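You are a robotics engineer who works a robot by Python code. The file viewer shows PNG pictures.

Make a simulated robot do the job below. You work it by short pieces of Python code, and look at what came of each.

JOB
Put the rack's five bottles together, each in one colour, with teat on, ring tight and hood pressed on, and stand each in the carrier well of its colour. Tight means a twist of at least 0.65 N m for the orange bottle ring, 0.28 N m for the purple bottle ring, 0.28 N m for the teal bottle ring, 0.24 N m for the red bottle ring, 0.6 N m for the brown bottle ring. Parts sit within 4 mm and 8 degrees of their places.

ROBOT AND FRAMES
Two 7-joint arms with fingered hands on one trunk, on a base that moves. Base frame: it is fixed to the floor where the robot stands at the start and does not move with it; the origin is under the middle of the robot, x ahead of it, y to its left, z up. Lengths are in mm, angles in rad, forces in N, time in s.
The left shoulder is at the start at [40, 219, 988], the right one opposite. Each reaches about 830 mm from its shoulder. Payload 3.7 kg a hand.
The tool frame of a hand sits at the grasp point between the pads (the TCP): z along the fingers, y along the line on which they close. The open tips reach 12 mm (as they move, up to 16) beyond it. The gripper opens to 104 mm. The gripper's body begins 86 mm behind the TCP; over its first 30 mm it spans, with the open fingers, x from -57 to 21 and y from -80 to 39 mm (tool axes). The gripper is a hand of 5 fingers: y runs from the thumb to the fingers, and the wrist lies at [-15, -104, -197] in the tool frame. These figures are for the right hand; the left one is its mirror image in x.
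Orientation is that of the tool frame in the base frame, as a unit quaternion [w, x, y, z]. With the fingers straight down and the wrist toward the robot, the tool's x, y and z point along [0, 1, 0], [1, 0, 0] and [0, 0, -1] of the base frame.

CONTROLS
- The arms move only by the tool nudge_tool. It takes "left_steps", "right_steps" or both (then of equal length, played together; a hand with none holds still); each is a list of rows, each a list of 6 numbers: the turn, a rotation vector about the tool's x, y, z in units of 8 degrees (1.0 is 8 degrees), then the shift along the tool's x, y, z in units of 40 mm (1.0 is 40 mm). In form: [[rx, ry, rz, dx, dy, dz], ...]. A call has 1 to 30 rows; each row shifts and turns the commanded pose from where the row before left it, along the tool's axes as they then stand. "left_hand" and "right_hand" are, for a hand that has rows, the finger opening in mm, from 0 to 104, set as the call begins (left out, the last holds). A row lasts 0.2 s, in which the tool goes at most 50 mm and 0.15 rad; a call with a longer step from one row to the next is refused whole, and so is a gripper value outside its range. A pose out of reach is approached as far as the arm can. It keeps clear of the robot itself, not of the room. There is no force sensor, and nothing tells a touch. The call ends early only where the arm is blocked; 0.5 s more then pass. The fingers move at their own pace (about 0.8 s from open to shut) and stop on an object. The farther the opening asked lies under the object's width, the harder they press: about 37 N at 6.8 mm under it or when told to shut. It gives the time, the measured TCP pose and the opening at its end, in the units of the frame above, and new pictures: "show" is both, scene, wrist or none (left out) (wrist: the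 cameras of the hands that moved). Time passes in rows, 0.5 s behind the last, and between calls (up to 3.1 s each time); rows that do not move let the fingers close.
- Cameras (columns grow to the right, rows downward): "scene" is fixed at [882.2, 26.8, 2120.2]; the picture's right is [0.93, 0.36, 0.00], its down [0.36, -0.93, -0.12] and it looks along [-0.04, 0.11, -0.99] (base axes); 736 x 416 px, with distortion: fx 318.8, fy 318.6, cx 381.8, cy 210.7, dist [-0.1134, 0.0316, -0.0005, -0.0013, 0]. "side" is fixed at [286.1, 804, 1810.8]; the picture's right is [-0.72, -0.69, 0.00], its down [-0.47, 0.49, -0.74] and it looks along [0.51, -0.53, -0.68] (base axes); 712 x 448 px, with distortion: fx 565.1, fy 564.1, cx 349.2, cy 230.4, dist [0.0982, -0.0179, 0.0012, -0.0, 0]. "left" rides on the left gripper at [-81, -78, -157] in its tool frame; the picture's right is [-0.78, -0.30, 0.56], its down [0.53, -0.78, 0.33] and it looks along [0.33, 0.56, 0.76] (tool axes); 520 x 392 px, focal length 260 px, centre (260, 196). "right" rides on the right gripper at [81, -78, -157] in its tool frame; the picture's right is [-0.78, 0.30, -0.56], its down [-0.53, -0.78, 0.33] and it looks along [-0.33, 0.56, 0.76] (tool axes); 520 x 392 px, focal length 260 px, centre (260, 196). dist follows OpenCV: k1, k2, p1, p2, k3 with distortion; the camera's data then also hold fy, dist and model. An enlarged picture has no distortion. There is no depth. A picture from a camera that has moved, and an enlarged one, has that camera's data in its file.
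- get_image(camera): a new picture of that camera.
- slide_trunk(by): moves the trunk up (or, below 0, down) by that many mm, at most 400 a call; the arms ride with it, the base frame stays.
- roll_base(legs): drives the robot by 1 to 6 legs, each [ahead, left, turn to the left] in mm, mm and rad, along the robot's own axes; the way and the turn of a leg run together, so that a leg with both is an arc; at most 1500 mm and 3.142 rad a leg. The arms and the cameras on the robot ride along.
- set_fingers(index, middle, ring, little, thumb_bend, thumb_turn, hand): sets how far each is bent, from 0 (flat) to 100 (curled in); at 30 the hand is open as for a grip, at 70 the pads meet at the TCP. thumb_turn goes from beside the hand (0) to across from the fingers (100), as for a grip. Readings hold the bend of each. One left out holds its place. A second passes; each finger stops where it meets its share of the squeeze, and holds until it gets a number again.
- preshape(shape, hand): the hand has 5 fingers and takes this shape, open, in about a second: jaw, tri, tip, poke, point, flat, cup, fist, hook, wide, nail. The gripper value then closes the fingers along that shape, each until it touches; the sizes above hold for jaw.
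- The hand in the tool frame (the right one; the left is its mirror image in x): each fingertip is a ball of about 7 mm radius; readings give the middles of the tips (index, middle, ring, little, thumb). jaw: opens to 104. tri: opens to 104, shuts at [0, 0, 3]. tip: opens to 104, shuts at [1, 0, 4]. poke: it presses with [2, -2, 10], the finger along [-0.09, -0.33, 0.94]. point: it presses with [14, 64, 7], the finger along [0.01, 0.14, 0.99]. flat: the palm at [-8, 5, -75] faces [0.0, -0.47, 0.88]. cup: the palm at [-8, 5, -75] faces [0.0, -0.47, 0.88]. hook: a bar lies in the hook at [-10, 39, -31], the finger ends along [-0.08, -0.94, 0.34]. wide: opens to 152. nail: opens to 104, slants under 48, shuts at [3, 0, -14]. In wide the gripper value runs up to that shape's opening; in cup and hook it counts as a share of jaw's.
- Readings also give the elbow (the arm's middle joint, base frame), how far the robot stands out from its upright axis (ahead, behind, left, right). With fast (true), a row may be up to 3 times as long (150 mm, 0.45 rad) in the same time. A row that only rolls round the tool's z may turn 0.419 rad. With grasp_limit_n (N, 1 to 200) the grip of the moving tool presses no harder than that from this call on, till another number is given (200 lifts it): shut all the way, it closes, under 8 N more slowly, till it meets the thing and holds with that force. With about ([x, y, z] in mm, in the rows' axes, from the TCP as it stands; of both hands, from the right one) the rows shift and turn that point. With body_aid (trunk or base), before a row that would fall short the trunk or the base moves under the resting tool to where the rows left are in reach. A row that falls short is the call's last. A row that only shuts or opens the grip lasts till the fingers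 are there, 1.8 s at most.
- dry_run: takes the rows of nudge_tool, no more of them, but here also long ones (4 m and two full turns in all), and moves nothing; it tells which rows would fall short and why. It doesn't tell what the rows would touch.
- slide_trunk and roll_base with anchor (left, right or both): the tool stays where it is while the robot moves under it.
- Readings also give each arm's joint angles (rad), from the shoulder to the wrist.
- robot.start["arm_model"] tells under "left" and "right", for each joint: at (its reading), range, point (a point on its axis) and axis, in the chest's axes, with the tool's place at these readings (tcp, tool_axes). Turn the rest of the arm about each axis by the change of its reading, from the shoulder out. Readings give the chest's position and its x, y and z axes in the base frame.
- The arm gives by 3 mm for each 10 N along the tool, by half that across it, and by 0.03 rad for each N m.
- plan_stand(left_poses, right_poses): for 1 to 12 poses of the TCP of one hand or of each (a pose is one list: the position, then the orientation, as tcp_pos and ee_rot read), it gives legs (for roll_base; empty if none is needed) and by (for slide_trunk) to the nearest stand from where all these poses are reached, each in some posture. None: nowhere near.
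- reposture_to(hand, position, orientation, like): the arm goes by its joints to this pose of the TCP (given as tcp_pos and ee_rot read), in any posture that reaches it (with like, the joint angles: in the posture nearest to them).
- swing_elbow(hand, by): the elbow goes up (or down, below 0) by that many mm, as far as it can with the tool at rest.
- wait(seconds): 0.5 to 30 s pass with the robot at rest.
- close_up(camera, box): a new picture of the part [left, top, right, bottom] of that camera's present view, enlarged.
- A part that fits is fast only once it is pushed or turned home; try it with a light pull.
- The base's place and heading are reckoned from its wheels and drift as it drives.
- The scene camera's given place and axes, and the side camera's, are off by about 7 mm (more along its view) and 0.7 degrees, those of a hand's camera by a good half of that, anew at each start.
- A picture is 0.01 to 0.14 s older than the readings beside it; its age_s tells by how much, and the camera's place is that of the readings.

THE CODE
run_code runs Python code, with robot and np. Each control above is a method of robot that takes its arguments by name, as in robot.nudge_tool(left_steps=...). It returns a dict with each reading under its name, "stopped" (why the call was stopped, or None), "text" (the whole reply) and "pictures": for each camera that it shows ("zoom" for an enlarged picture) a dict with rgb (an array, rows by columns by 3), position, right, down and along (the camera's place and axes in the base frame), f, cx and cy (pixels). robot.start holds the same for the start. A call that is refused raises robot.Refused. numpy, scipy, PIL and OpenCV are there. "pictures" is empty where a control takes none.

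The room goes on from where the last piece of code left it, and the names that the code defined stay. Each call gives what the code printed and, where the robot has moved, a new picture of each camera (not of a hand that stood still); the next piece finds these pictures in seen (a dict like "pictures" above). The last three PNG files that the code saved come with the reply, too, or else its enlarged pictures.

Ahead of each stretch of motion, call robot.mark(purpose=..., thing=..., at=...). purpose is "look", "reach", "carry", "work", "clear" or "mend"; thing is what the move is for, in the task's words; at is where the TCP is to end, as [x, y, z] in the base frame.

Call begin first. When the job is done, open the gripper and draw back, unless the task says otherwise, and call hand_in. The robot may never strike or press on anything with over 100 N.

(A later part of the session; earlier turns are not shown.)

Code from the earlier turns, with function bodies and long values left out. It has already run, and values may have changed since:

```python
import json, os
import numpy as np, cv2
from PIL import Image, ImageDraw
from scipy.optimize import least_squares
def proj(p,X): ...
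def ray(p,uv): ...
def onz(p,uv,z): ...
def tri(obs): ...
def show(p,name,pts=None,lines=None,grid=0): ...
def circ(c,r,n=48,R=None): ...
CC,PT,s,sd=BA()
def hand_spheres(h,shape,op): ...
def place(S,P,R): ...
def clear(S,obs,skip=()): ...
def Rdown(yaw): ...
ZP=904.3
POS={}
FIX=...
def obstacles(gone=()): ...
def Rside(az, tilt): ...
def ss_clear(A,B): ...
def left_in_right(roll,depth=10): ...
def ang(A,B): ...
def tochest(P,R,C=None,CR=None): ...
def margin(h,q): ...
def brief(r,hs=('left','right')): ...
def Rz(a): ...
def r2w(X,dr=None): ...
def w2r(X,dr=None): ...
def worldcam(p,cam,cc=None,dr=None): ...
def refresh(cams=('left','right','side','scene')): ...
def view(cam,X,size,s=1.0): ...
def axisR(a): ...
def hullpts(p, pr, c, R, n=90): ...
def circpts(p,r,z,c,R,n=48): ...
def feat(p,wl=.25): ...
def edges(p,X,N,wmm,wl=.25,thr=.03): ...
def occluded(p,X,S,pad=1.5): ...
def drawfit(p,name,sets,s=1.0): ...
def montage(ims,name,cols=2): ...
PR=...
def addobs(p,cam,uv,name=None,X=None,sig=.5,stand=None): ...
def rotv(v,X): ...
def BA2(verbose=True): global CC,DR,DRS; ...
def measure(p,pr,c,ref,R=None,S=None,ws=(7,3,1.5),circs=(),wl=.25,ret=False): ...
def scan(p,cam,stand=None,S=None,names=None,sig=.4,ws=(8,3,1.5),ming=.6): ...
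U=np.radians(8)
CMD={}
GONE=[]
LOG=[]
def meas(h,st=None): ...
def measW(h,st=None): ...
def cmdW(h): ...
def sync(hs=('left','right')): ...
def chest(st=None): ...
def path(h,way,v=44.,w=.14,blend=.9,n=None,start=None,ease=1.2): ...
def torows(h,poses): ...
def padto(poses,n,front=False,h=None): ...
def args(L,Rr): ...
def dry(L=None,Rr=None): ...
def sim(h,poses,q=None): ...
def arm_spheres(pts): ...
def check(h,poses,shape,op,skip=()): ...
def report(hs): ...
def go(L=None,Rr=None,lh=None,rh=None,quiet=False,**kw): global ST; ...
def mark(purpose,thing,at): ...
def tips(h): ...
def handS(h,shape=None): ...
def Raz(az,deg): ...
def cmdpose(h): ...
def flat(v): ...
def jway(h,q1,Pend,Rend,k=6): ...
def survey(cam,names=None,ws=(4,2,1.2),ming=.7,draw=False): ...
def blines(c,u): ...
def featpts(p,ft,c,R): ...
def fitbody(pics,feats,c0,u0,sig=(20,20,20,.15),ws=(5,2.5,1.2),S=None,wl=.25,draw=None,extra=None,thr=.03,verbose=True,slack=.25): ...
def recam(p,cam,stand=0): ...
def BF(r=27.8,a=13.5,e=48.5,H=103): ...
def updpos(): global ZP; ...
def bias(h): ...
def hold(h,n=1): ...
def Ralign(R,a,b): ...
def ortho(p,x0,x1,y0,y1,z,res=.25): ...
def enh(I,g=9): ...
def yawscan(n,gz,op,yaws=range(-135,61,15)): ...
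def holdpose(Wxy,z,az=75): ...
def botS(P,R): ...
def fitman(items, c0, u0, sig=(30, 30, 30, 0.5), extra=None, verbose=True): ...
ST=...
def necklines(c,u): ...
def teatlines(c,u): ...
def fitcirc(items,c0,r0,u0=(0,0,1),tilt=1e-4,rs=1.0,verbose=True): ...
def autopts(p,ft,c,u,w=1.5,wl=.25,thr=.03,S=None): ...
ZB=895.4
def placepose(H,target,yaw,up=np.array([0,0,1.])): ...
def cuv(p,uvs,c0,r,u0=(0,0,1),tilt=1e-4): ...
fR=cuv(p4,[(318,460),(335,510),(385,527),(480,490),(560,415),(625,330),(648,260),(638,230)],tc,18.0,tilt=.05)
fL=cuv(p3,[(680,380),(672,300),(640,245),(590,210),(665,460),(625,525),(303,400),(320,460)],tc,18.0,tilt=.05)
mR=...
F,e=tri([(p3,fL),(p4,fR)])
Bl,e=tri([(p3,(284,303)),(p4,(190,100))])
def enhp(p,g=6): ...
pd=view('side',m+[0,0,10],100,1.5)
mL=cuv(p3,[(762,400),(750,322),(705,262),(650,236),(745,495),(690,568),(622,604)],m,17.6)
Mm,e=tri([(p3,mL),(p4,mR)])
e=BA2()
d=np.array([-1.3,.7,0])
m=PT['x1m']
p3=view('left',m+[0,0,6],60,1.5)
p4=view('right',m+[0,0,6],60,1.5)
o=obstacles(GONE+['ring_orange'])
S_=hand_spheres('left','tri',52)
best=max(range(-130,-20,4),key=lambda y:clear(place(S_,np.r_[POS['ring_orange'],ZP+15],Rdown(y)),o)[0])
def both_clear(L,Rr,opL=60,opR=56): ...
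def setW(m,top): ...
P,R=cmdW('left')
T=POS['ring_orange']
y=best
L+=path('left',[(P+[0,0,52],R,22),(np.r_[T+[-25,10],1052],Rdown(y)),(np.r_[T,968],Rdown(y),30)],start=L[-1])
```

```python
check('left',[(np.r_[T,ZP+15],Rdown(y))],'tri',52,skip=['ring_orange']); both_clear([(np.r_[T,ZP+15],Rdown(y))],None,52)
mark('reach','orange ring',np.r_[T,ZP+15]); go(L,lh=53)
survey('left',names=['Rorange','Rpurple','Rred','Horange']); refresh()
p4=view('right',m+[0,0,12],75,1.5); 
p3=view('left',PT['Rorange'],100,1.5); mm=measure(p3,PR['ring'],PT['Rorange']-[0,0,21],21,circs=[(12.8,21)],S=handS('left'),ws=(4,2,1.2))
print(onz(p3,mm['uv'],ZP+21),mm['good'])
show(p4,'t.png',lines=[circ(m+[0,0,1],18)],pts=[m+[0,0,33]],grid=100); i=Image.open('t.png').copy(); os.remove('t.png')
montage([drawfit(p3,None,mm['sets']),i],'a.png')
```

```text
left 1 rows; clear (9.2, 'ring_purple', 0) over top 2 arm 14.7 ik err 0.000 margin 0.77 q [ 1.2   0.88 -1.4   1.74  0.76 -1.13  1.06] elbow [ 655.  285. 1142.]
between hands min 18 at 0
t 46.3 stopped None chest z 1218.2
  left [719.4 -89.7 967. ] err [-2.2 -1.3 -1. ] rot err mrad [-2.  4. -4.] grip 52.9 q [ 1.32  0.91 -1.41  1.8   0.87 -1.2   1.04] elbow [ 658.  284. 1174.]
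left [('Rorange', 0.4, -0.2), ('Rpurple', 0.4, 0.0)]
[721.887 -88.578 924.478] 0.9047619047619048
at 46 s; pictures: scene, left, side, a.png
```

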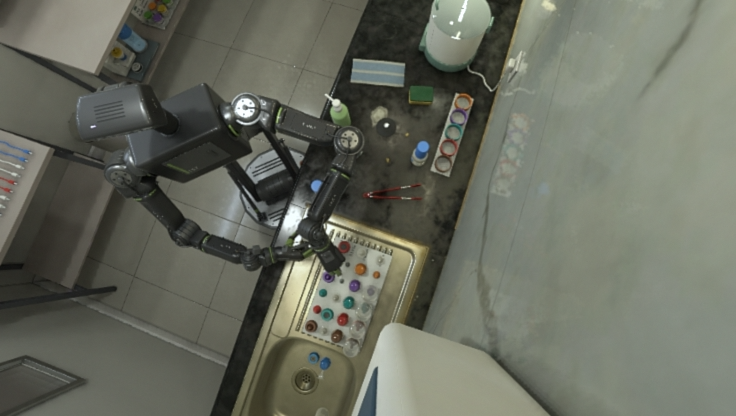

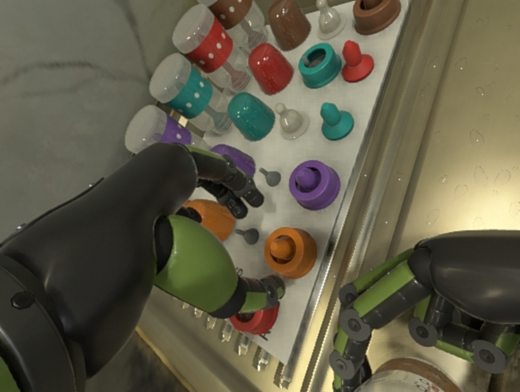

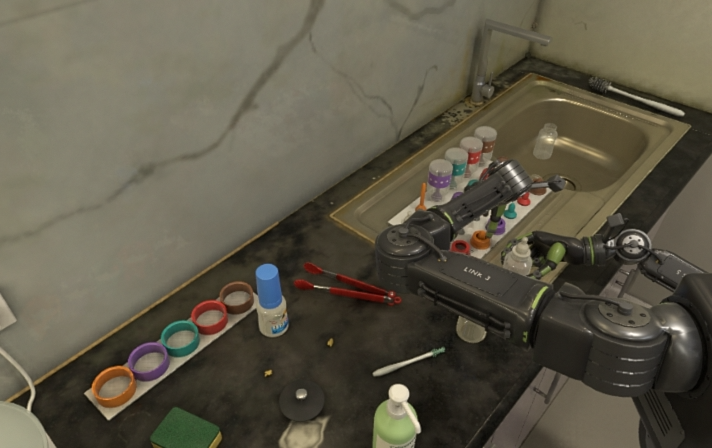

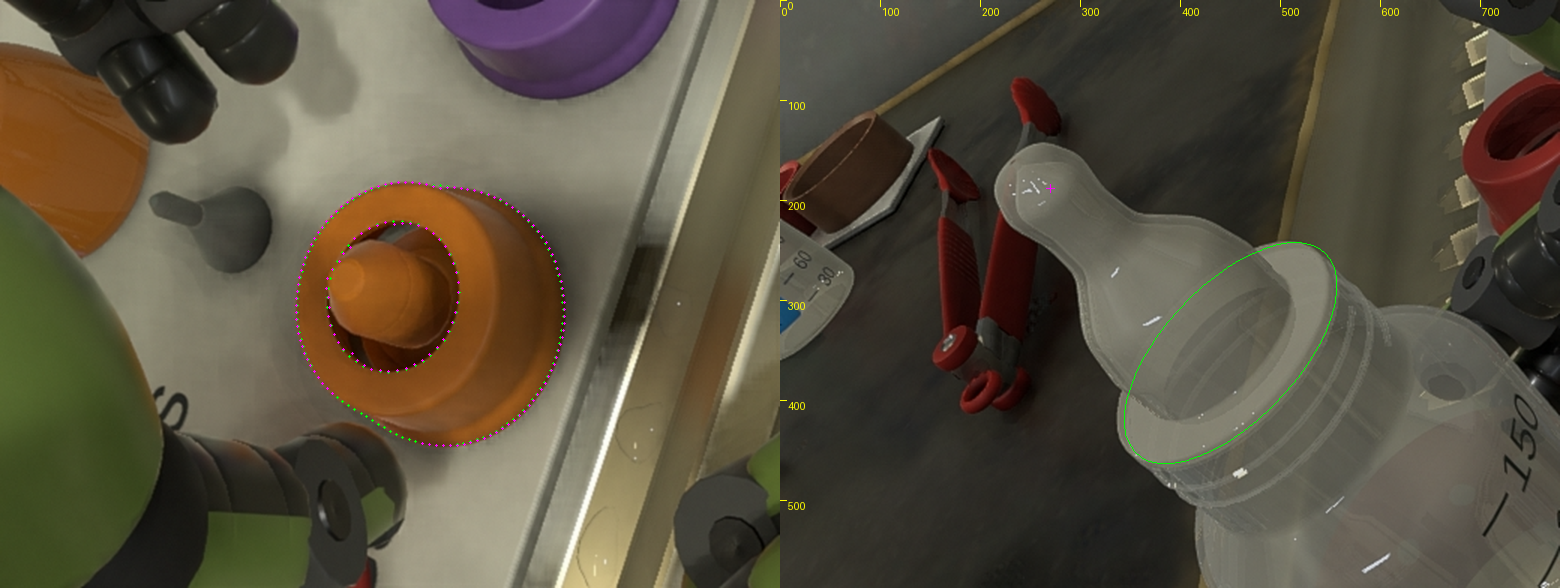

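```python
T=onz(p3,mm['uv'],ZP+21)[:2]; G=np.r_[T,ZP+16]-bias('left')*.7
go(path('left',[(G,Rdown(y),17)]))
go(hold('left'),lh=0,grasp_limit_n=12); print(tips('left')); GONE.append('ring_orange')
RINGF=[('hull',PR['ring']),('circ',12.8,21)]
def inhand(feats,guess,size=80,cams=('left',),draw='a.png',sig=(4,4,3,.05),mid=10):
    refresh(cams); P,R=measW('left'); S=np.vstack([handS('left'),handS('right')]); c=P+R@guess['c']; u=R@guess['u']
    pics=[view(cam,c+u*mid,size,1.4) for cam in cams]
    c,u=fitbody(pics,feats,c,u,sig=sig,S=S,draw=draw,ws=(4,2,1.2),slack=.25 if len(cams)==1 else .7)
    H={'c':R.T@(c-P),'u':R.T@u}; print('in hand',H['c'].round(1),H['u'].round(3)); return H
RH=inhand(RINGF,{'c':np.array([0,0,16.]),'u':np.array([0,0,-1.])})
```

```text
t 47.6 stopped None chest z 1219.6
  left [723.  -88.1 919.7] err [-0.4 -0.4 -0.5] rot err mrad [-2.  4. -4.] grip 52.9 q [ 1.25  0.9  -1.46  1.75  0.78 -1.1   1.07] elbow [ 655.  287. 1156.]
t 49.1 stopped None chest z 1219.6
  left [723.3 -88.2 920.1] err [-0.1 -0.5 -0.1] rot err mrad [-1.  2. -4.] grip 36.3 q [ 1.25  0.9  -1.46  1.75  0.78 -1.1   1.07] elbow [ 655.  287. 1156.]
[[ -7.7  25.3   4. ]
 [  9.2  24.1   4. ]
 [ 25.   -6.8 -60.3]
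 [ 36.1  -7.2 -65.4]
 [  0.2 -27.2   2.7]]
fit [719.7 -88.  904.7] axis [0.015, -0.013, 1.0] sd [0.4 0.3 0.4] [0.6 0.6] feat(pic,j,n,good,bias) [(0, 0, 99, 95, 0.0), (0, 1, 44, 34, -0.1)]
in hand [-2.3 -2.8 15.4] [-0.001  0.019 -1.   ]
at 49 s; pictures: scene, left, side, a.png
```

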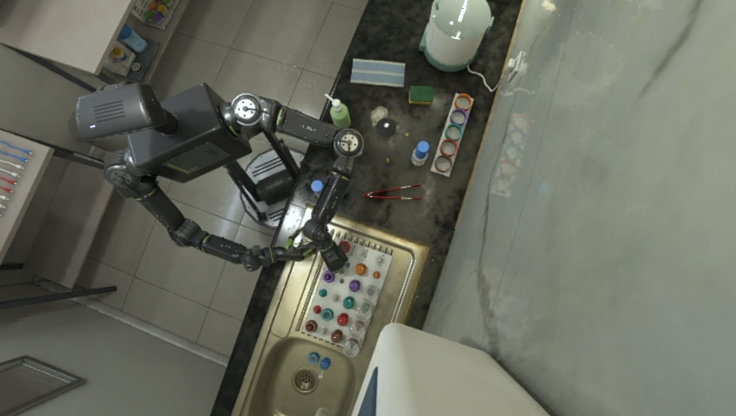

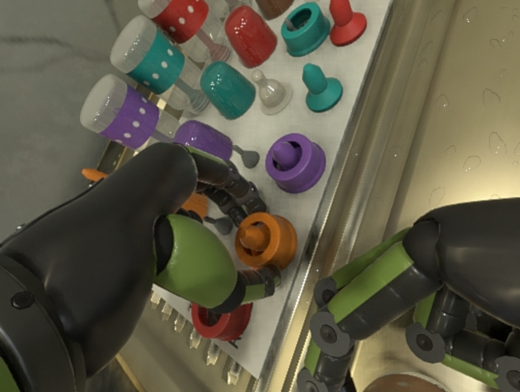

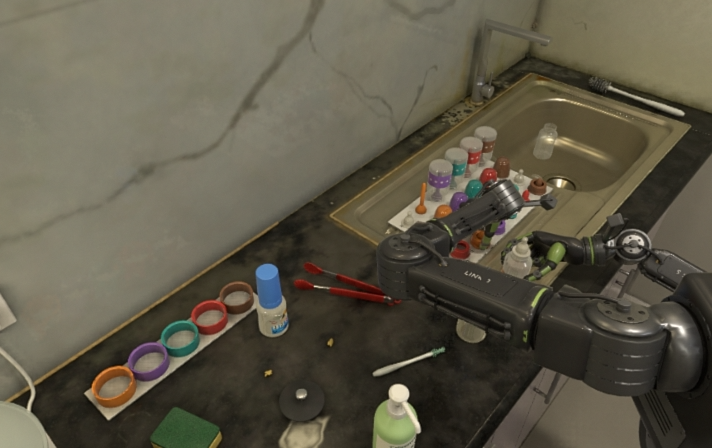

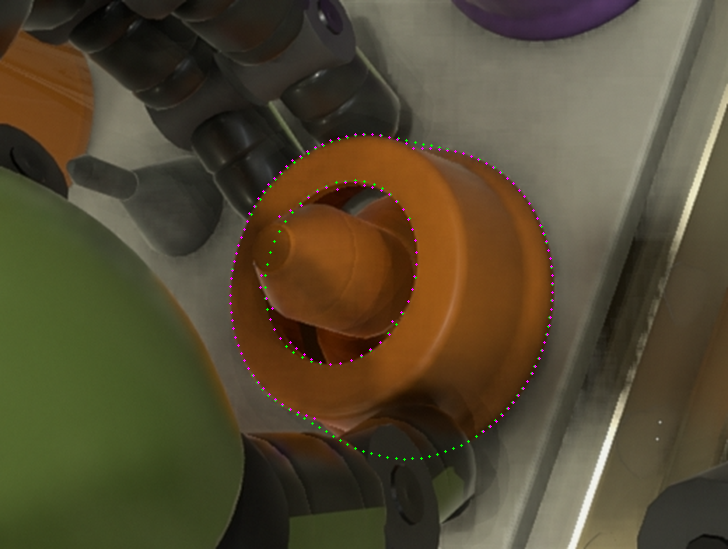

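```python
RH={'c':np.array([-1.8,-2.0,16.3]),'u':np.array([0,.008,-1.])}
P,R=cmdW('left'); Y0=18
Pl,Rl=placepose(RH,m+[0,0,8],Y0)
L=path('left',[(P+[0,0,14],R,12),(P+[0,0,50],R,30),(np.r_[P[:2]+[-25,12],1064],Rdown(-25)),(np.r_[Pl[:2],1068],Rl,36),(np.r_[Pl[:2],1055],Rl,14),(Pl,Rl,14)])
check('left',L[:-3],'tri',38,skip=['rpeg_orange']); both_clear(L,None,38)
print([ (x[0][:2]-m[:2]).round(0).tolist()+[round(x[0][2]-16.3-m[2])] for x in L[-9:]])
scr=[(Pl-[0,0,24],Rdown(a)) for a in range(Y0,-280,-15)]; both_clear(scr,None,38)
s=sim('left',L+scr)
for a,x in list(zip(range(Y0,-280,-15),s[len(L):]))[::3]: print(a,x[0].round(2),round(x[1],3),x[2][3].round())
dry(L)
```

```text
left 12 rows; clear (10.7, 'work', 11) over top 8 arm 23.3 ik err 0.001 margin 0.00 q [ 1.79  0.64 -1.71  2.06  1.31 -2.    2.44] elbow [ 655.  200. 1274.]
between hands min 23 at 0
[[67.0, -31.0, 51], [51.0, -22.0, 52], [34.0, -14.0, 53], [17.0, -6.0, 53], [4.0, 1.0, 52], [1.0, 2.0, 40], [1.0, 2.0, 26], [1.0, 2.0, 13], [1.0, 2.0, 8]]
between hands min 21 at 7
18 [ 1.69  0.63 -1.79  2.06  1.2  -1.92  2.49] 0.0 [ 658.  196. 1245.]
-27 [ 1.75  0.9  -1.87  2.29  0.91 -1.49  1.79] 0.0 [ 664.  280. 1252.]
-72 [ 1.81  1.14 -1.94  2.22  1.1  -0.89  0.81] 0.0 [ 652.  356. 1248.]
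-117 [ 1.79  1.1  -1.92  1.93  1.96 -0.83 -0.61] 0.0 [ 655.  345. 1246.]
-162 [ 1.68  0.88 -1.8   1.59  2.28 -1.31 -1.48] 0.0 [ 666.  276. 1237.]
-207 [ 1.66  0.64 -1.79  1.39  2.23 -1.75 -2.08] 0.0 [ 659.  198. 1237.]
-252 [ 1.68  0.5  -1.81  1.44  1.98 -1.97 -2.65] 0.0 [ 646.  155. 1245.]
dry: every row is in reach
at 49 s; pictures: scene, side
```

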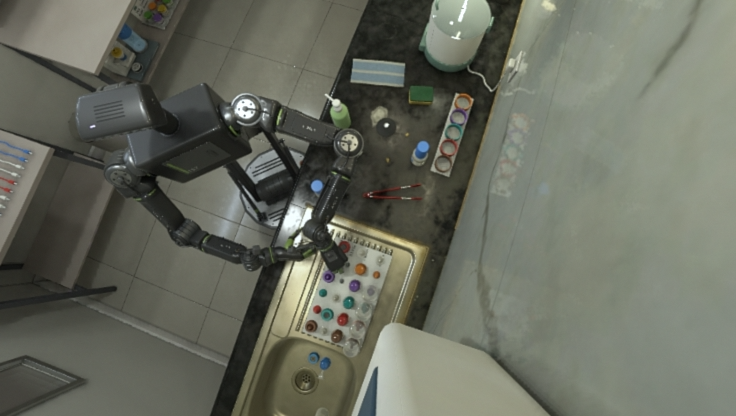

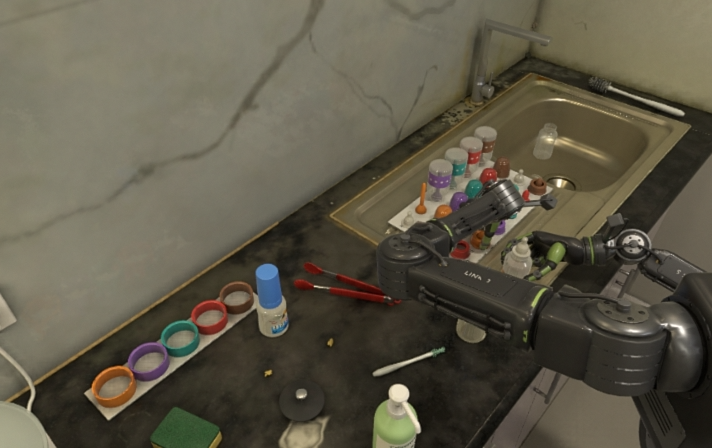

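```python
Pt,Rt=placepose(RH,m+[0,0,54],6)
L=path('left',[(P+[0,0,14],R,12),(P+[0,0,50],R,30),(np.r_[P[:2]+[-25,12],1064],Rdown(-27)),(Pt,Rt,36),(Pl,Rl,14)])
mark('carry','orange ring',Pl); go(L); report(['right']); print(tips('left'),tips('right'))
RH=inhand(RINGF,RH,cams=('left','right'),size=75,draw='a.png',mid=0)
P,R=measW('left'); print('ring base',P+R@RH['c'],'mouth',m)
```

```text
t 52.4 stopped None chest z 1219.9
  left [ 605.6  -29.7 1023.2] err [-0.2 -0.2  1.2] rot err mrad [ 2. -0. -2.] grip 35.2 q [ 1.78  0.63 -1.81  2.07  1.28 -1.92  2.48] elbow [ 651.  195. 1271.]
t 52.4 stopped None chest z 1219.9
  right [605.5 -34.5 947.9] err [-0.   0.8  2. ] rot err mrad [-1.  6.  3.] grip 48.0 q [ 0.64  0.11 -0.9   1.4  -1.69  0.7  -2.72] elbow [ 155. -198.  973.]
[[ -9.8  24.9   4. ]
 [  9.2  24.1   4. ]
 [ 24.7  -3.4 -64.9]
 [ 36.2  -5.5 -69.2]
 [  1.1 -26.9   2.8]] [[  7.6  28.7   4.3]
 [ -7.4  29.8   3.1]
 [-24.8  -4.5 -66. ]
 [-36.9  -5.7 -70.6]
 [  0.1 -35.4   3. ]]
fit [ 606.1  -32.5 1006.9] axis [0.0, -0.024, 1.0] sd [0.5 0.5 0.4] [0.4 0.4] feat(pic,j,n,good,bias) [(0, 0, 101, 96, 0.06), (0, 1, 48, 40, -0.11), (1, 0, 75, 67, -0.01), (1, 1, 28, 24, -0.11)]
in hand [-2.9 -0.6 16.3] [-0.021  0.002 -1.   ]
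ring base [ 606.081  -32.48  1006.852] mouth [604.589 -31.778 997.679]
at 52 s; pictures: scene, left, side, a.png
```

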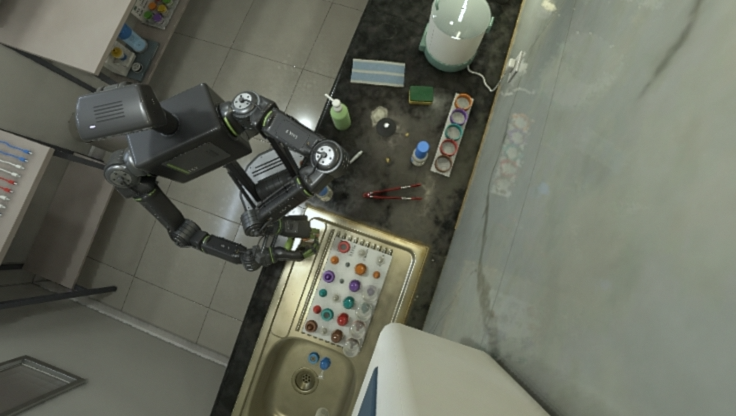

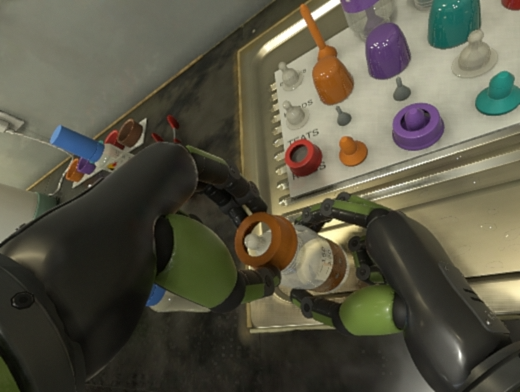

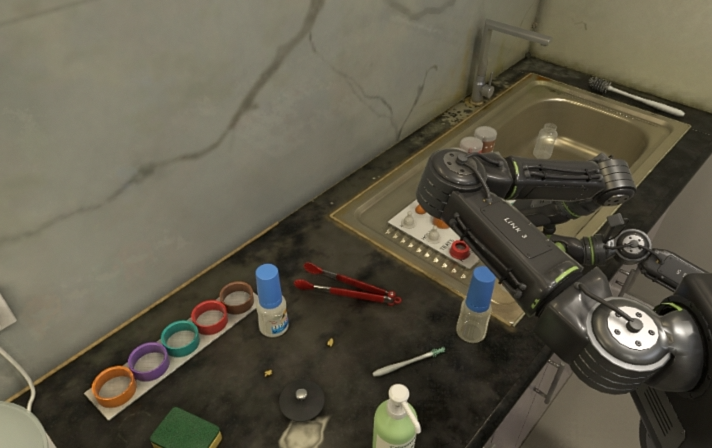

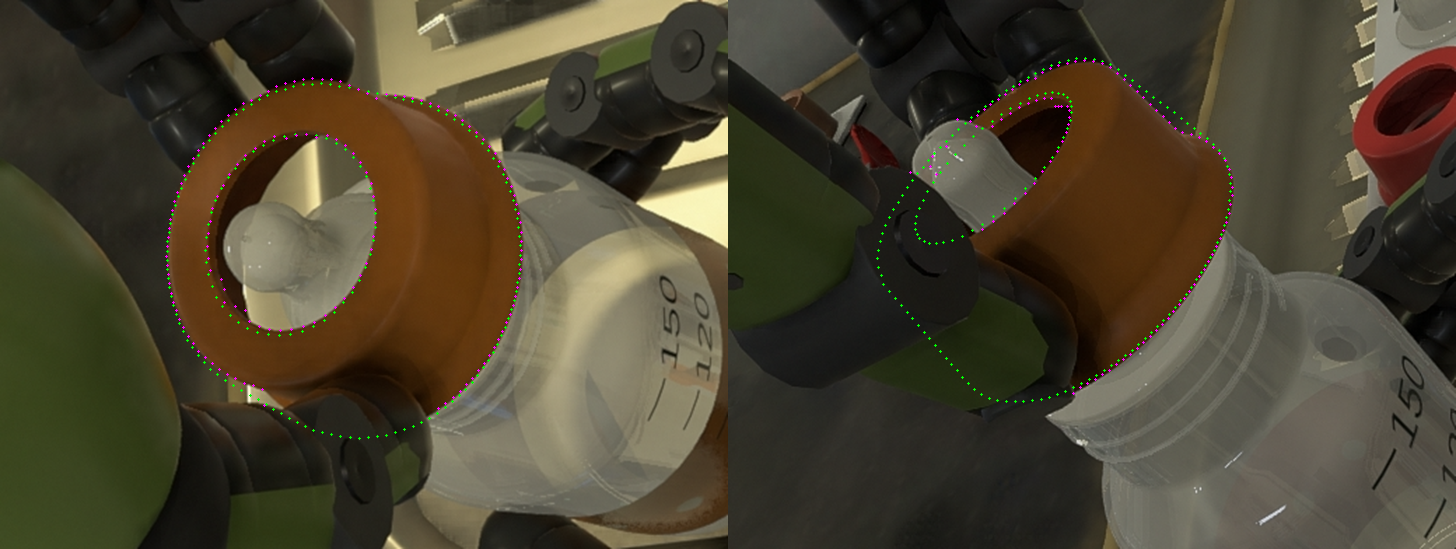

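```python
def inhand(feats,guess,size=80,cams=('left',),draw='a.png',sig=(4,4,3,.05),mid=10,slack=None):
    global PICS
    refresh(cams); P,R=measW('left'); S=np.vstack([handS('left'),handS('right')]); c=P+R@guess['c']; u=R@guess['u']
    PICS=[view(cam,c+u*mid,size,1.4) for cam in cams]
    c,u=fitbody(PICS,feats,c,u,sig=sig,S=S,draw=draw,ws=(4,2,1.2),slack=slack or (.25 if len(cams)==1 else .7))
    H={'c':R.T@(c-P),'u':R.T@u}; print('in hand',H['c'].round(1),H['u'].round(3)); return H
def ballfit(p,X,r=5.6,S=None,ws=(3,1.5,1)):
    X=np.array(X,float); a=np.linspace(0,2*np.pi,60,endpoint=False)
    for w in ws:
        d=X-p['position']; d/=np.linalg.norm(d); B=axisR(d); L=np.stack([r*np.cos(a),r*np.sin(a),0*a],1)@B.T
        q=proj(p,X+L); N=proj(p,X+L*1.05)-q; N/=np.linalg.norm(N,axis=1)[:,None]
        uv,ok,k=edges(p,X+L,N,w,wl=1.0,thr=.012); ok&=L[:,2]>-.25*r
        if S is not None: ok&=~occluded(p,X+L,S,0)
        if ok.sum()<8: return None
        f=lambda x:(((proj(p,X+L+B[:,:2]@x)-uv)*N).sum(1)/k)[ok]
        s=least_squares(f,[0,0],loss='cauchy',f_scale=max(.2,w/6)); X=X+B[:,:2]@s.x
    return proj(p,X)[0],int((np.abs(s.fun)<.4).sum()),int(ok.sum()),uv[ok]
c=P+R@RH['c']; u=R@RH['u']
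pl=view('left',m+[0,0,25],60,1.4); pr=view('right',m+[0,0,25],60,1.4)
bl=ballfit(pl,m+[0,0,33]); br=ballfit(pr,m+[0,0,33]); print(bl[:3],br[:3])
B,e=tri([(pl,bl[0]),(pr,br[0])]); print('ball',B,e)
ml=measure(pl,PR['ring'],c,21,R=axisR(u),circs=[(12.8,21)],S=handS('left'),ws=(2,1)); mr=measure(pr,PR['ring'],c,21,R=axisR(u),circs=[(12.8,21)],S=handS('left'),ws=(2,1))
Tp,e=tri([(pl,ml['uv']),(pr,mr['uv'])]); print('ring top',Tp,e,'base',Tp-21*u)
montage([drawfit(pl,None,[(bl[3],(255,0,255)),(bl[0],(0,255,0))]),drawfit(pr,None,[(br[3],(255,0,255)),(br[0],(0,255,0))])],'a.png')
```

```text
(array([327.269, 267.76 ]), 36, 38) (array([305.328, 233.239]), 28, 35)
ball [ 603.755  -31.904 1031.026] [0.2, 0.2]
ring top [ 606.744  -32.159 1027.003] [0.4, 0.4] base [ 606.737  -31.658 1006.009]
at 52 s; pictures: a.png
```

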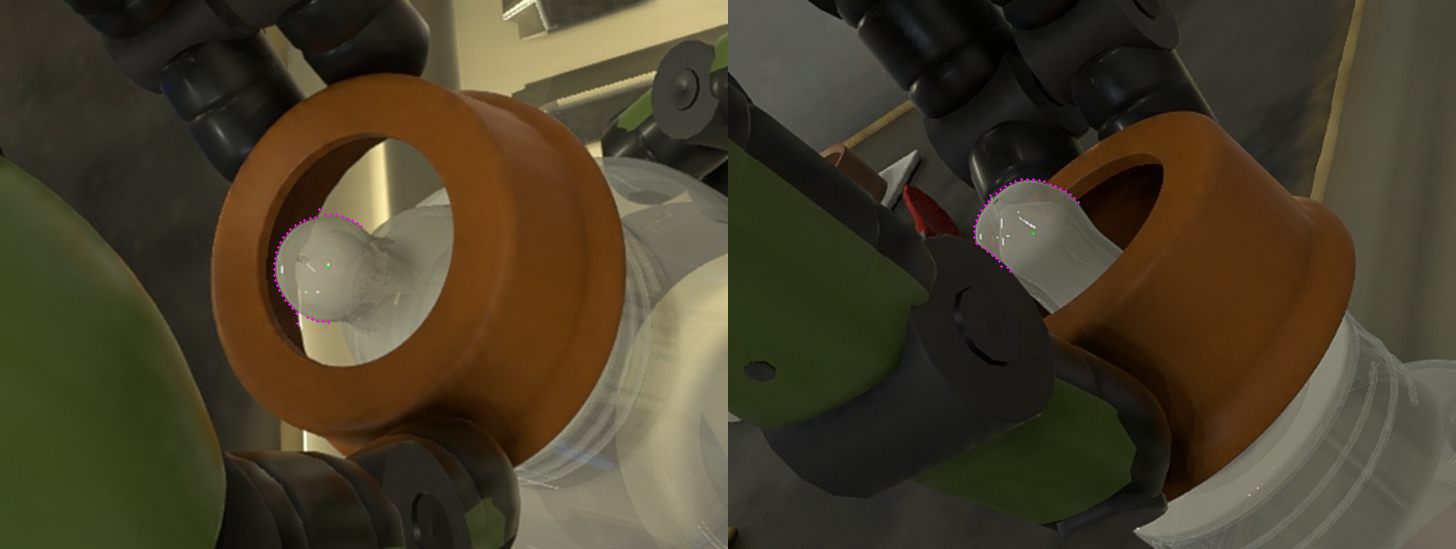

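```python
P,R=measW('left'); cnow=np.array([606.5,-31.9,1006.3]); RH['c']=R.T@(cnow-P); RH['u']=R.T@np.array([0,-.02,1])
ub=np.array([-.01,.006,1.]); ub/=np.linalg.norm(ub)
def relmove(h,H,dest,up=None,dyaw=0):
    # commanded pose that brings the held part's origin to dest, keeping the present tracking offset
    P,R=measW(h); p,r=cmdW(h); Rn=R if up is None else Ralign(R,R@H['u']/np.linalg.norm(H['u']),up)
    Rn=Rz(np.radians(dyaw))@Rn; Pn=np.array(dest,float)-Rn@H['c']
    return Pn-(P-p),Rn@R.T@r
a=relmove('left',RH,[604.3,-31.8,1003],ub); b_=relmove('left',RH,[604.4,-31.8,993],ub)
L=path('left',[(*a,4),(*b_,6)])
mark('carry','orange ring',b_[0]); go(L); report(['right']); print(tips('left'))
RH=inhand(RINGF,RH,cams=('left','right'),size=75,draw='a.png',mid=0)
```

```text
t 53.5 stopped None chest z 1219.5
  left [ 603.2  -28.6 1008.7] err [-0.3  0.4  0.1] rot err mrad [ 1.  4. -2.] grip 35.4 q [ 1.86  0.61 -1.95  2.09  1.29 -1.8   2.55] elbow [ 646.  191. 1291.]
t 53.5 stopped None chest z 1219.5
  right [605.7 -34.5 947.8] err [0.2 0.8 1.9] rot err mrad [2. 5. 5.] grip 48.0 q [ 0.63  0.11 -0.9   1.4  -1.69  0.7  -2.72] elbow [ 157. -196.  975.]
[[ -9.8  24.9   4. ]
 [  9.4  23.5   3.6]
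 [ 24.7  -3.4 -64.9]
 [ 36.2  -5.5 -69.2]
 [  0.5 -27.1   3.8]]
fit [603.2 -33.2 992.9] axis [-0.006, 0.041, 0.999] sd [0.5 0.5 0.5] [0.4 0.4] feat(pic,j,n,good,bias) [(0, 0, 95, 88, 0.06), (0, 1, 41, 34, -0.09), (1, 0, 72, 62, -0.06), (1, 1, 27, 20, 0.08)]
in hand [-4.  -1.5 15.9] [ 0.016  0.013 -1.   ]
at 54 s; pictures: scene, left, side, a.png
```

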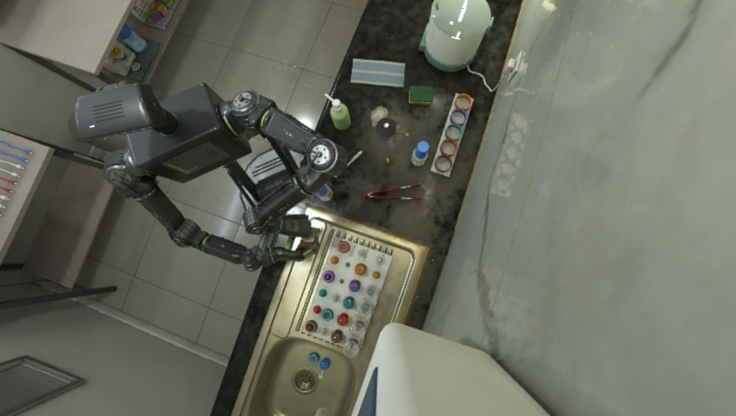

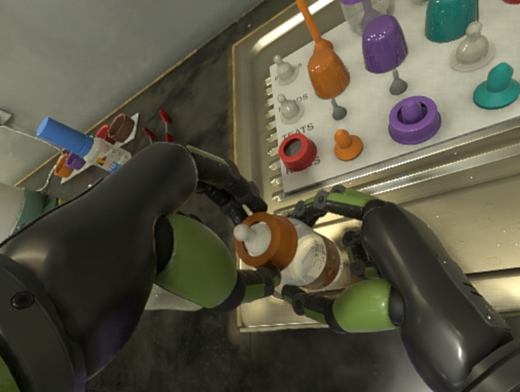

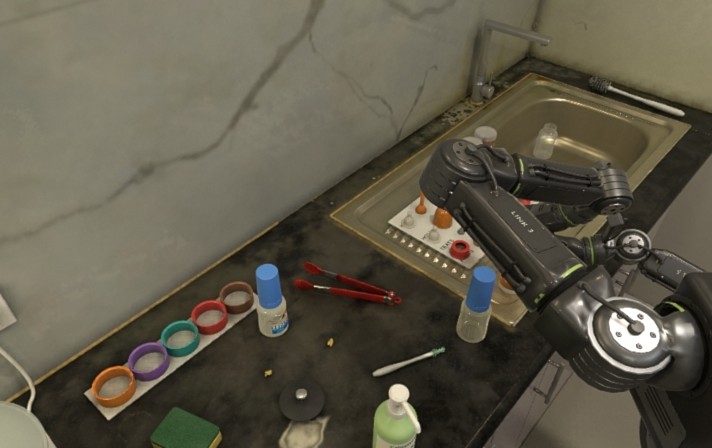

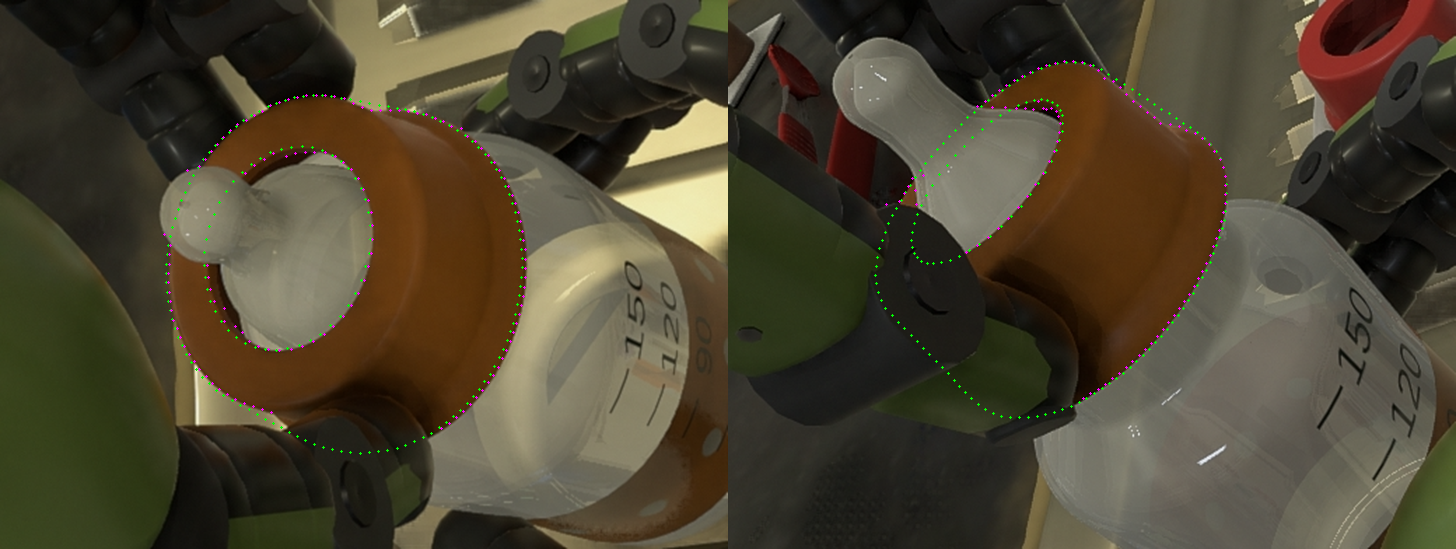

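```python
P,R=cmdW('left'); Rn=Ralign(R,np.array([0,.015,1])/np.linalg.norm([0,.015,1]),np.array([0,0,1.]))
L=path('left',[(P+[.4,.2,-9],Rn,4)])
mark('work','orange ring',L[-1][0]); go(L); report(['right']); print(tips('left'))
RH=inhand(RINGF,RH,cams=('left','right'),size=75,draw='a.png',mid=0)
```

```text
t 54.8 stopped None chest z 1219.6
  left [ 603.5  -29.5 1002.5] err [-0.4 -0.7  2.9] rot err mrad [-0.  2. -3.] grip 36.2 q [ 1.84  0.6  -1.96  2.09  1.28 -1.8   2.55] elbow [ 645.  190. 1286.]
t 54.8 stopped None chest z 1219.6
  right [605.5 -34.5 947.8] err [-0.   0.8  1.9] rot err mrad [1. 6. 5.] grip 47.9 q [ 0.63  0.1  -0.9   1.39 -1.69  0.7  -2.73] elbow [ 157. -196.  975.]
[[ -8.5  25.1   4.2]
 [  8.7  22.6   2.8]
 [ 24.7  -3.4 -64.9]
 [ 36.2  -5.5 -69.2]
 [  0.5 -27.1   3.8]]
fit [603.  -33.1 987.4] axis [0.002, 0.008, 1.0] sd [0.5 0.5 0.5] [0.4 0.4] feat(pic,j,n,good,bias) [(0, 0, 90, 83, 0.05), (0, 1, 39, 33, -0.05), (1, 0, 62, 51, -0.05), (1, 1, 23, 17, 0.06)]
in hand [-3.1 -1.8 15.1] [-0.007  0.017 -1.   ]
at 55 s; pictures: scene, left, side, a.png
```

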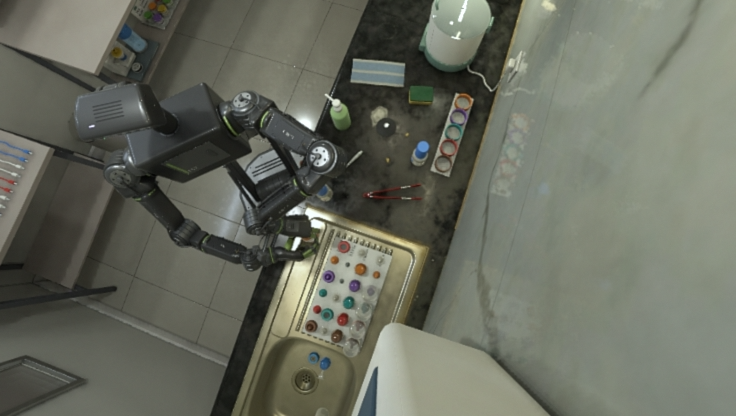

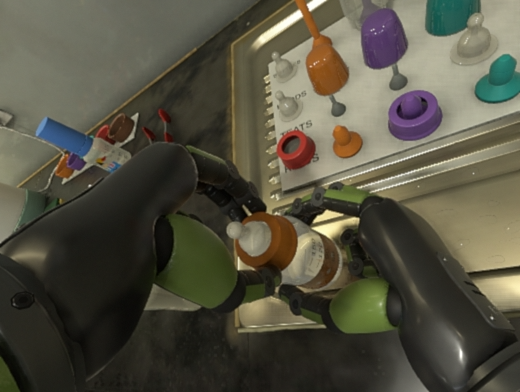

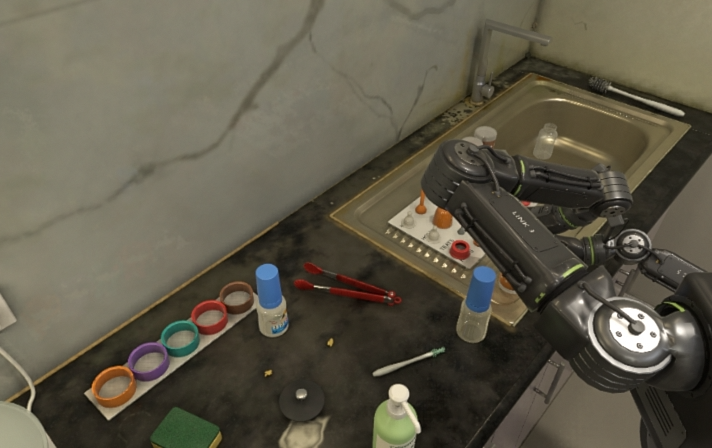

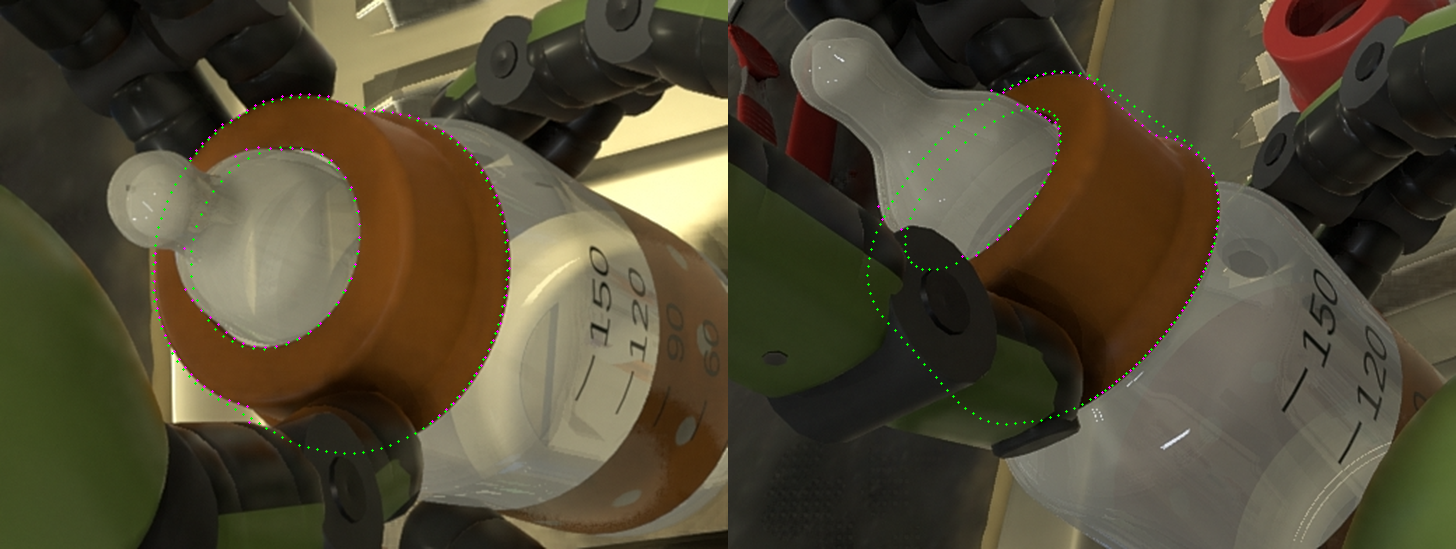

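```python
def roll(deg,about,step=.22,lh=None,pre=0,rh=None,quiet=False,**kw):
    """turn the left tool about its z through the point about; deg>0 is clockwise from above"""
    global ST
    a=np.radians(deg); n=max(1,int(np.ceil(abs(a)/step+(1 if abs(a)>2*step else 0)))); w=np.ones(n)
    if n>2: w[0]=w[-1]=.5
    w=w/w.sum()*a; rows=[[0,0,0,0,0,0]]*pre+[[0,0,float(x/U),0,0,0] for x in w]
    if lh is not None: kw['left_hand']=float(lh)
    ST=robot.nudge_tool(left_steps=rows,about=[float(x) for x in about],**kw); LOG.append(ST)
    P,R=CMD['left']; ab=np.array(about,float); R2=R@Rz(a); CMD['left']=(P+R@ab-R2@ab,R2)
    if ST['stopped'] or 'short' in ST['text']: print('!!',[l for l in ST['text'].split('\n') if 'short' in l or 'stop' in l or 'block' in l])
    if not quiet: report(['left','right'])
def yaw(h='left'): R=cmdW(h)[1]; return np.degrees(np.arctan2(R[1,1],R[0,1]))
print(cmdW('left')[1][:,2],yaw())
AB=[-2.6,-1.6,12]
refresh(['right']); ref=view('right',m+[0,0,-15],90,1.4)
mark('work','orange ring',cmdW('left')[0]); roll(135,AB); print(tips('left'),tips('right'))
RH=inhand(RINGF,RH,cams=('left','right'),size=75,draw='a.png',mid=0)
now=view('right',m+[0,0,-15],90,1.4); montage([Image.fromarray(ref['rgb']),Image.fromarray(now['rgb'])],'b.png')
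```

```text
[ 0.018 -0.009 -1.   ] 17.992828550639942
t 57.7 stopped None chest z 1219.1
  left [ 605.1  -34.2 1003. ] err [0.3 0.2 3.3] rot err mrad [-3.  6.  1.] grip 36.3 q [ 1.87  1.09 -2.01  1.94  1.98 -0.78 -0.61] elbow [ 653.  341. 1260.]
  right [605.6 -34.5 947.9] err [0.1 0.8 2. ] rot err mrad [-1.  6.  3.] grip 48.4 q [ 0.63  0.11 -0.9   1.4  -1.69  0.7  -2.72] elbow [ 155. -196.  973.]
[[ -8.5  25.1   4.2]
 [  9.4  22.5   4. ]
 [ 24.7  -3.4 -64.9]
 [ 36.2  -5.5 -69.2]
 [  0.5 -26.2   2.1]] [[  7.9  28.8   4.5]
 [ -7.4  29.8   3.1]
 [-24.8  -4.5 -66. ]
 [-36.9  -5.7 -70.6]
 [  0.1 -35.4   3. ]]
fit [602.  -32.9 986.1] axis [-0.001, -0.007, 1.0] sd [0.5 0.6 0.5] [0.5 0.5] feat(pic,j,n,good,bias) [(0, 0, 94, 88, 0.08), (0, 1, 35, 32, -0.06), (1, 0, 59, 51, -0.02), (1, 1, 13, 10, 0.01)]
in hand [-3.6  0.2 16.8] [ 0.018  0.011 -1.   ]
at 58 s; pictures: scene, left, side, a.png, b.png
```

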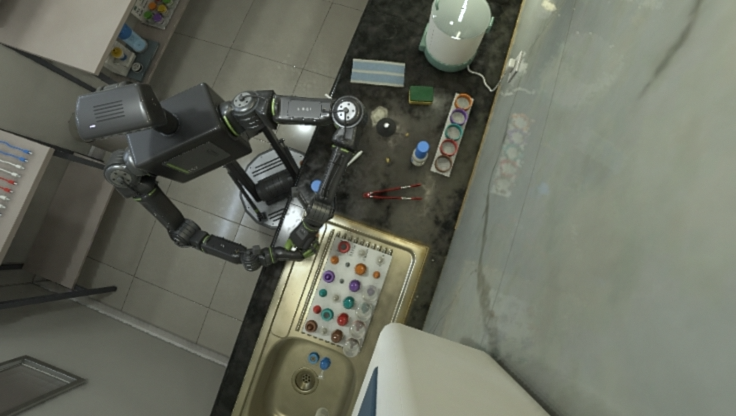

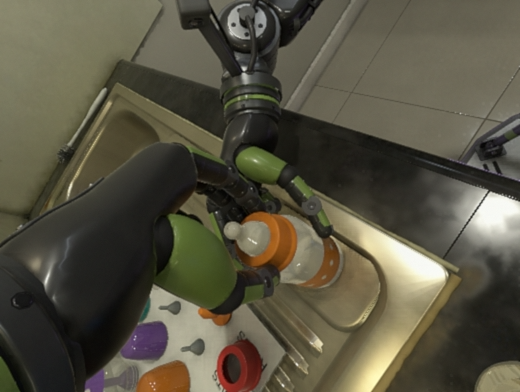

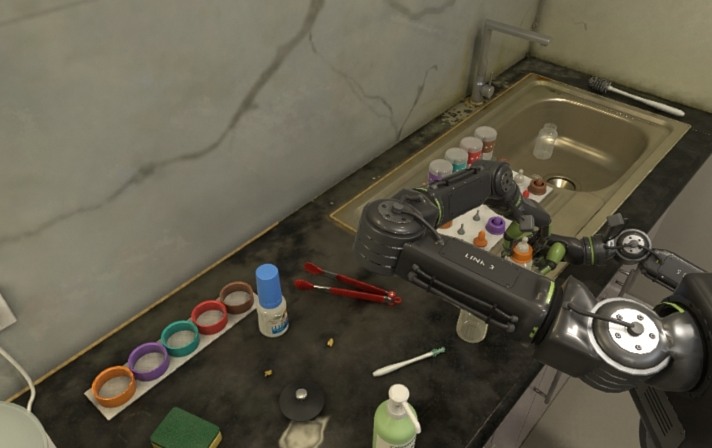

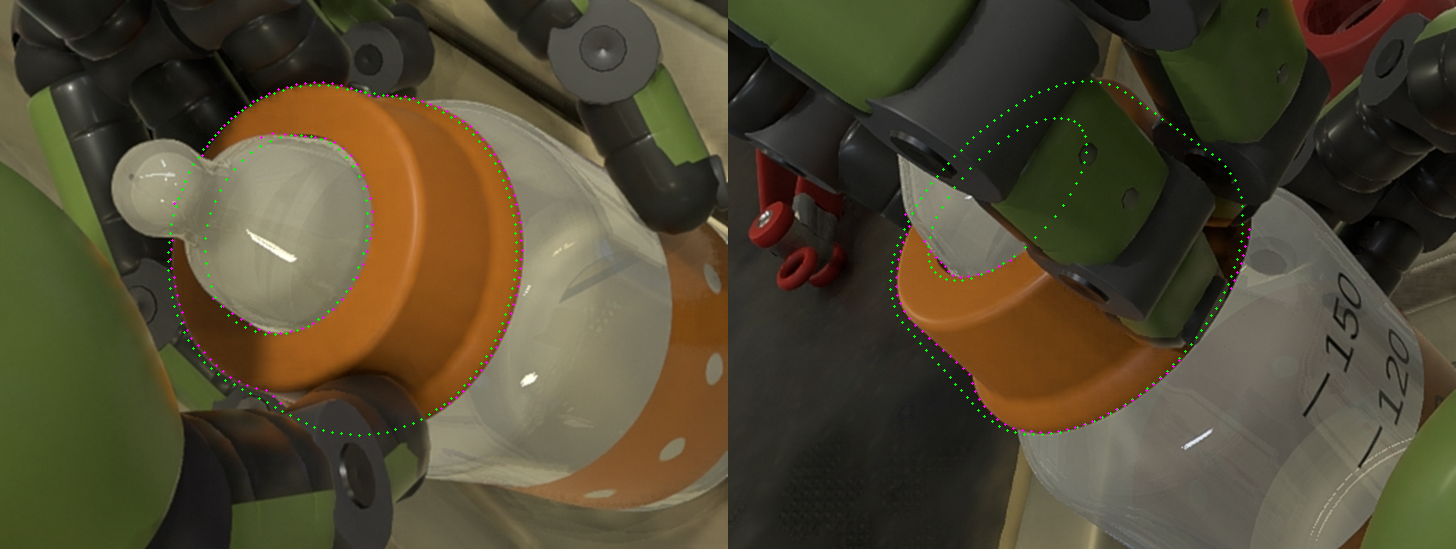

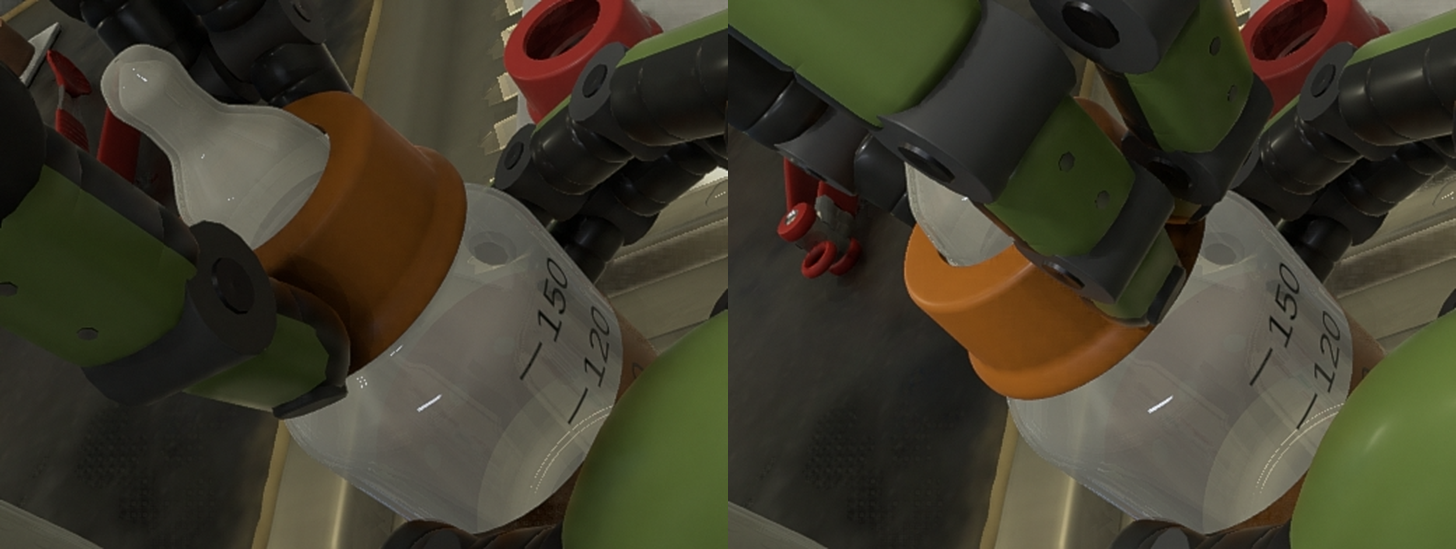

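```python
def depth(draw=None):
    """teat tip above the ring's top, from the left camera"""
    global RH
    refresh(['left']); P,R=measW('left'); c=P+R@RH['c']; u=R@RH['u']; S=np.vstack([handS('left'),handS('right')])
    p=view('left',c+u*25,70,1.4); c,u=fitbody([p],RINGF,c,u,sig=(3,3,1.5,.02),S=S,ws=(4,2,1.2),verbose=False)
    best=None
    for h_ in (43,47,50):
        b=ballfit(p,c+u*h_,ws=(2.5,1.5,1))
        if b and (best is None or b[1]>best[1]): best=b
    o,d=ray(p,best[0]); A=np.stack([d,-u],1); t=np.linalg.lstsq(A,c-o,rcond=None)[0]
    print('tip over ring base %.2f'%t[1],'miss %.1f'%np.linalg.norm(o+d*t[0]-c-u*t[1]),'n',best[1],'ring',c.round(1),u.round(3),'in hand',(R.T@(c-P)).round(1))
    if draw: drawfit(p,draw,[(best[3],(255,0,255))])
    return t[1]
depth()
roll(135,[-3,-.8,12]); print(tips('left'),yaw()); depth('a.png')
refresh(['right']); now=view('right',m+[0,0,-15],90,1.4); montage([Image.fromarray(ref['rgb']),Image.fromarray(now['rgb'])],'b.png')
```

```text
tip over ring base 45.81 miss 0.1 n 37 ring [601.4 -32.1 986.5] [-0.003 -0.01   1.   ] in hand [-4.5 -0.2 16.4]
t 60.5 stopped None chest z 1220.2
  left [ 601.6  -32.7 1000.5] err [ 2.2 -0.3  0.9] rot err mrad [-1.  2. -3.] grip 35.4 q [ 1.76  0.48 -1.92  1.47  2.04 -1.9  -2.65] elbow [ 636.  148. 1266.]
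  right [605.4 -35.1 947.7] err [-0.1  0.2  1.8] rot err mrad [-1.  3.  5.] grip 47.5 q [ 0.63  0.11 -0.9   1.4  -1.69  0.7  -2.72] elbow [ 155. -196.  973.]
[[ -8.5  25.1   4.2]
 [  8.1  22.8   3. ]
 [ 24.7  -3.4 -64.9]
 [ 36.2  -5.5 -69.2]
 [  0.6 -25.9   3.2]] 107.98187478030468
tip over ring base 47.14 miss 0.2 n 38 ring [605.6 -32.2 984.7] [-0.003  0.014  1.   ] in hand [-3.8 -0.6 15.9]
at 60 s; pictures: scene, left, side, a.png, b.png
```

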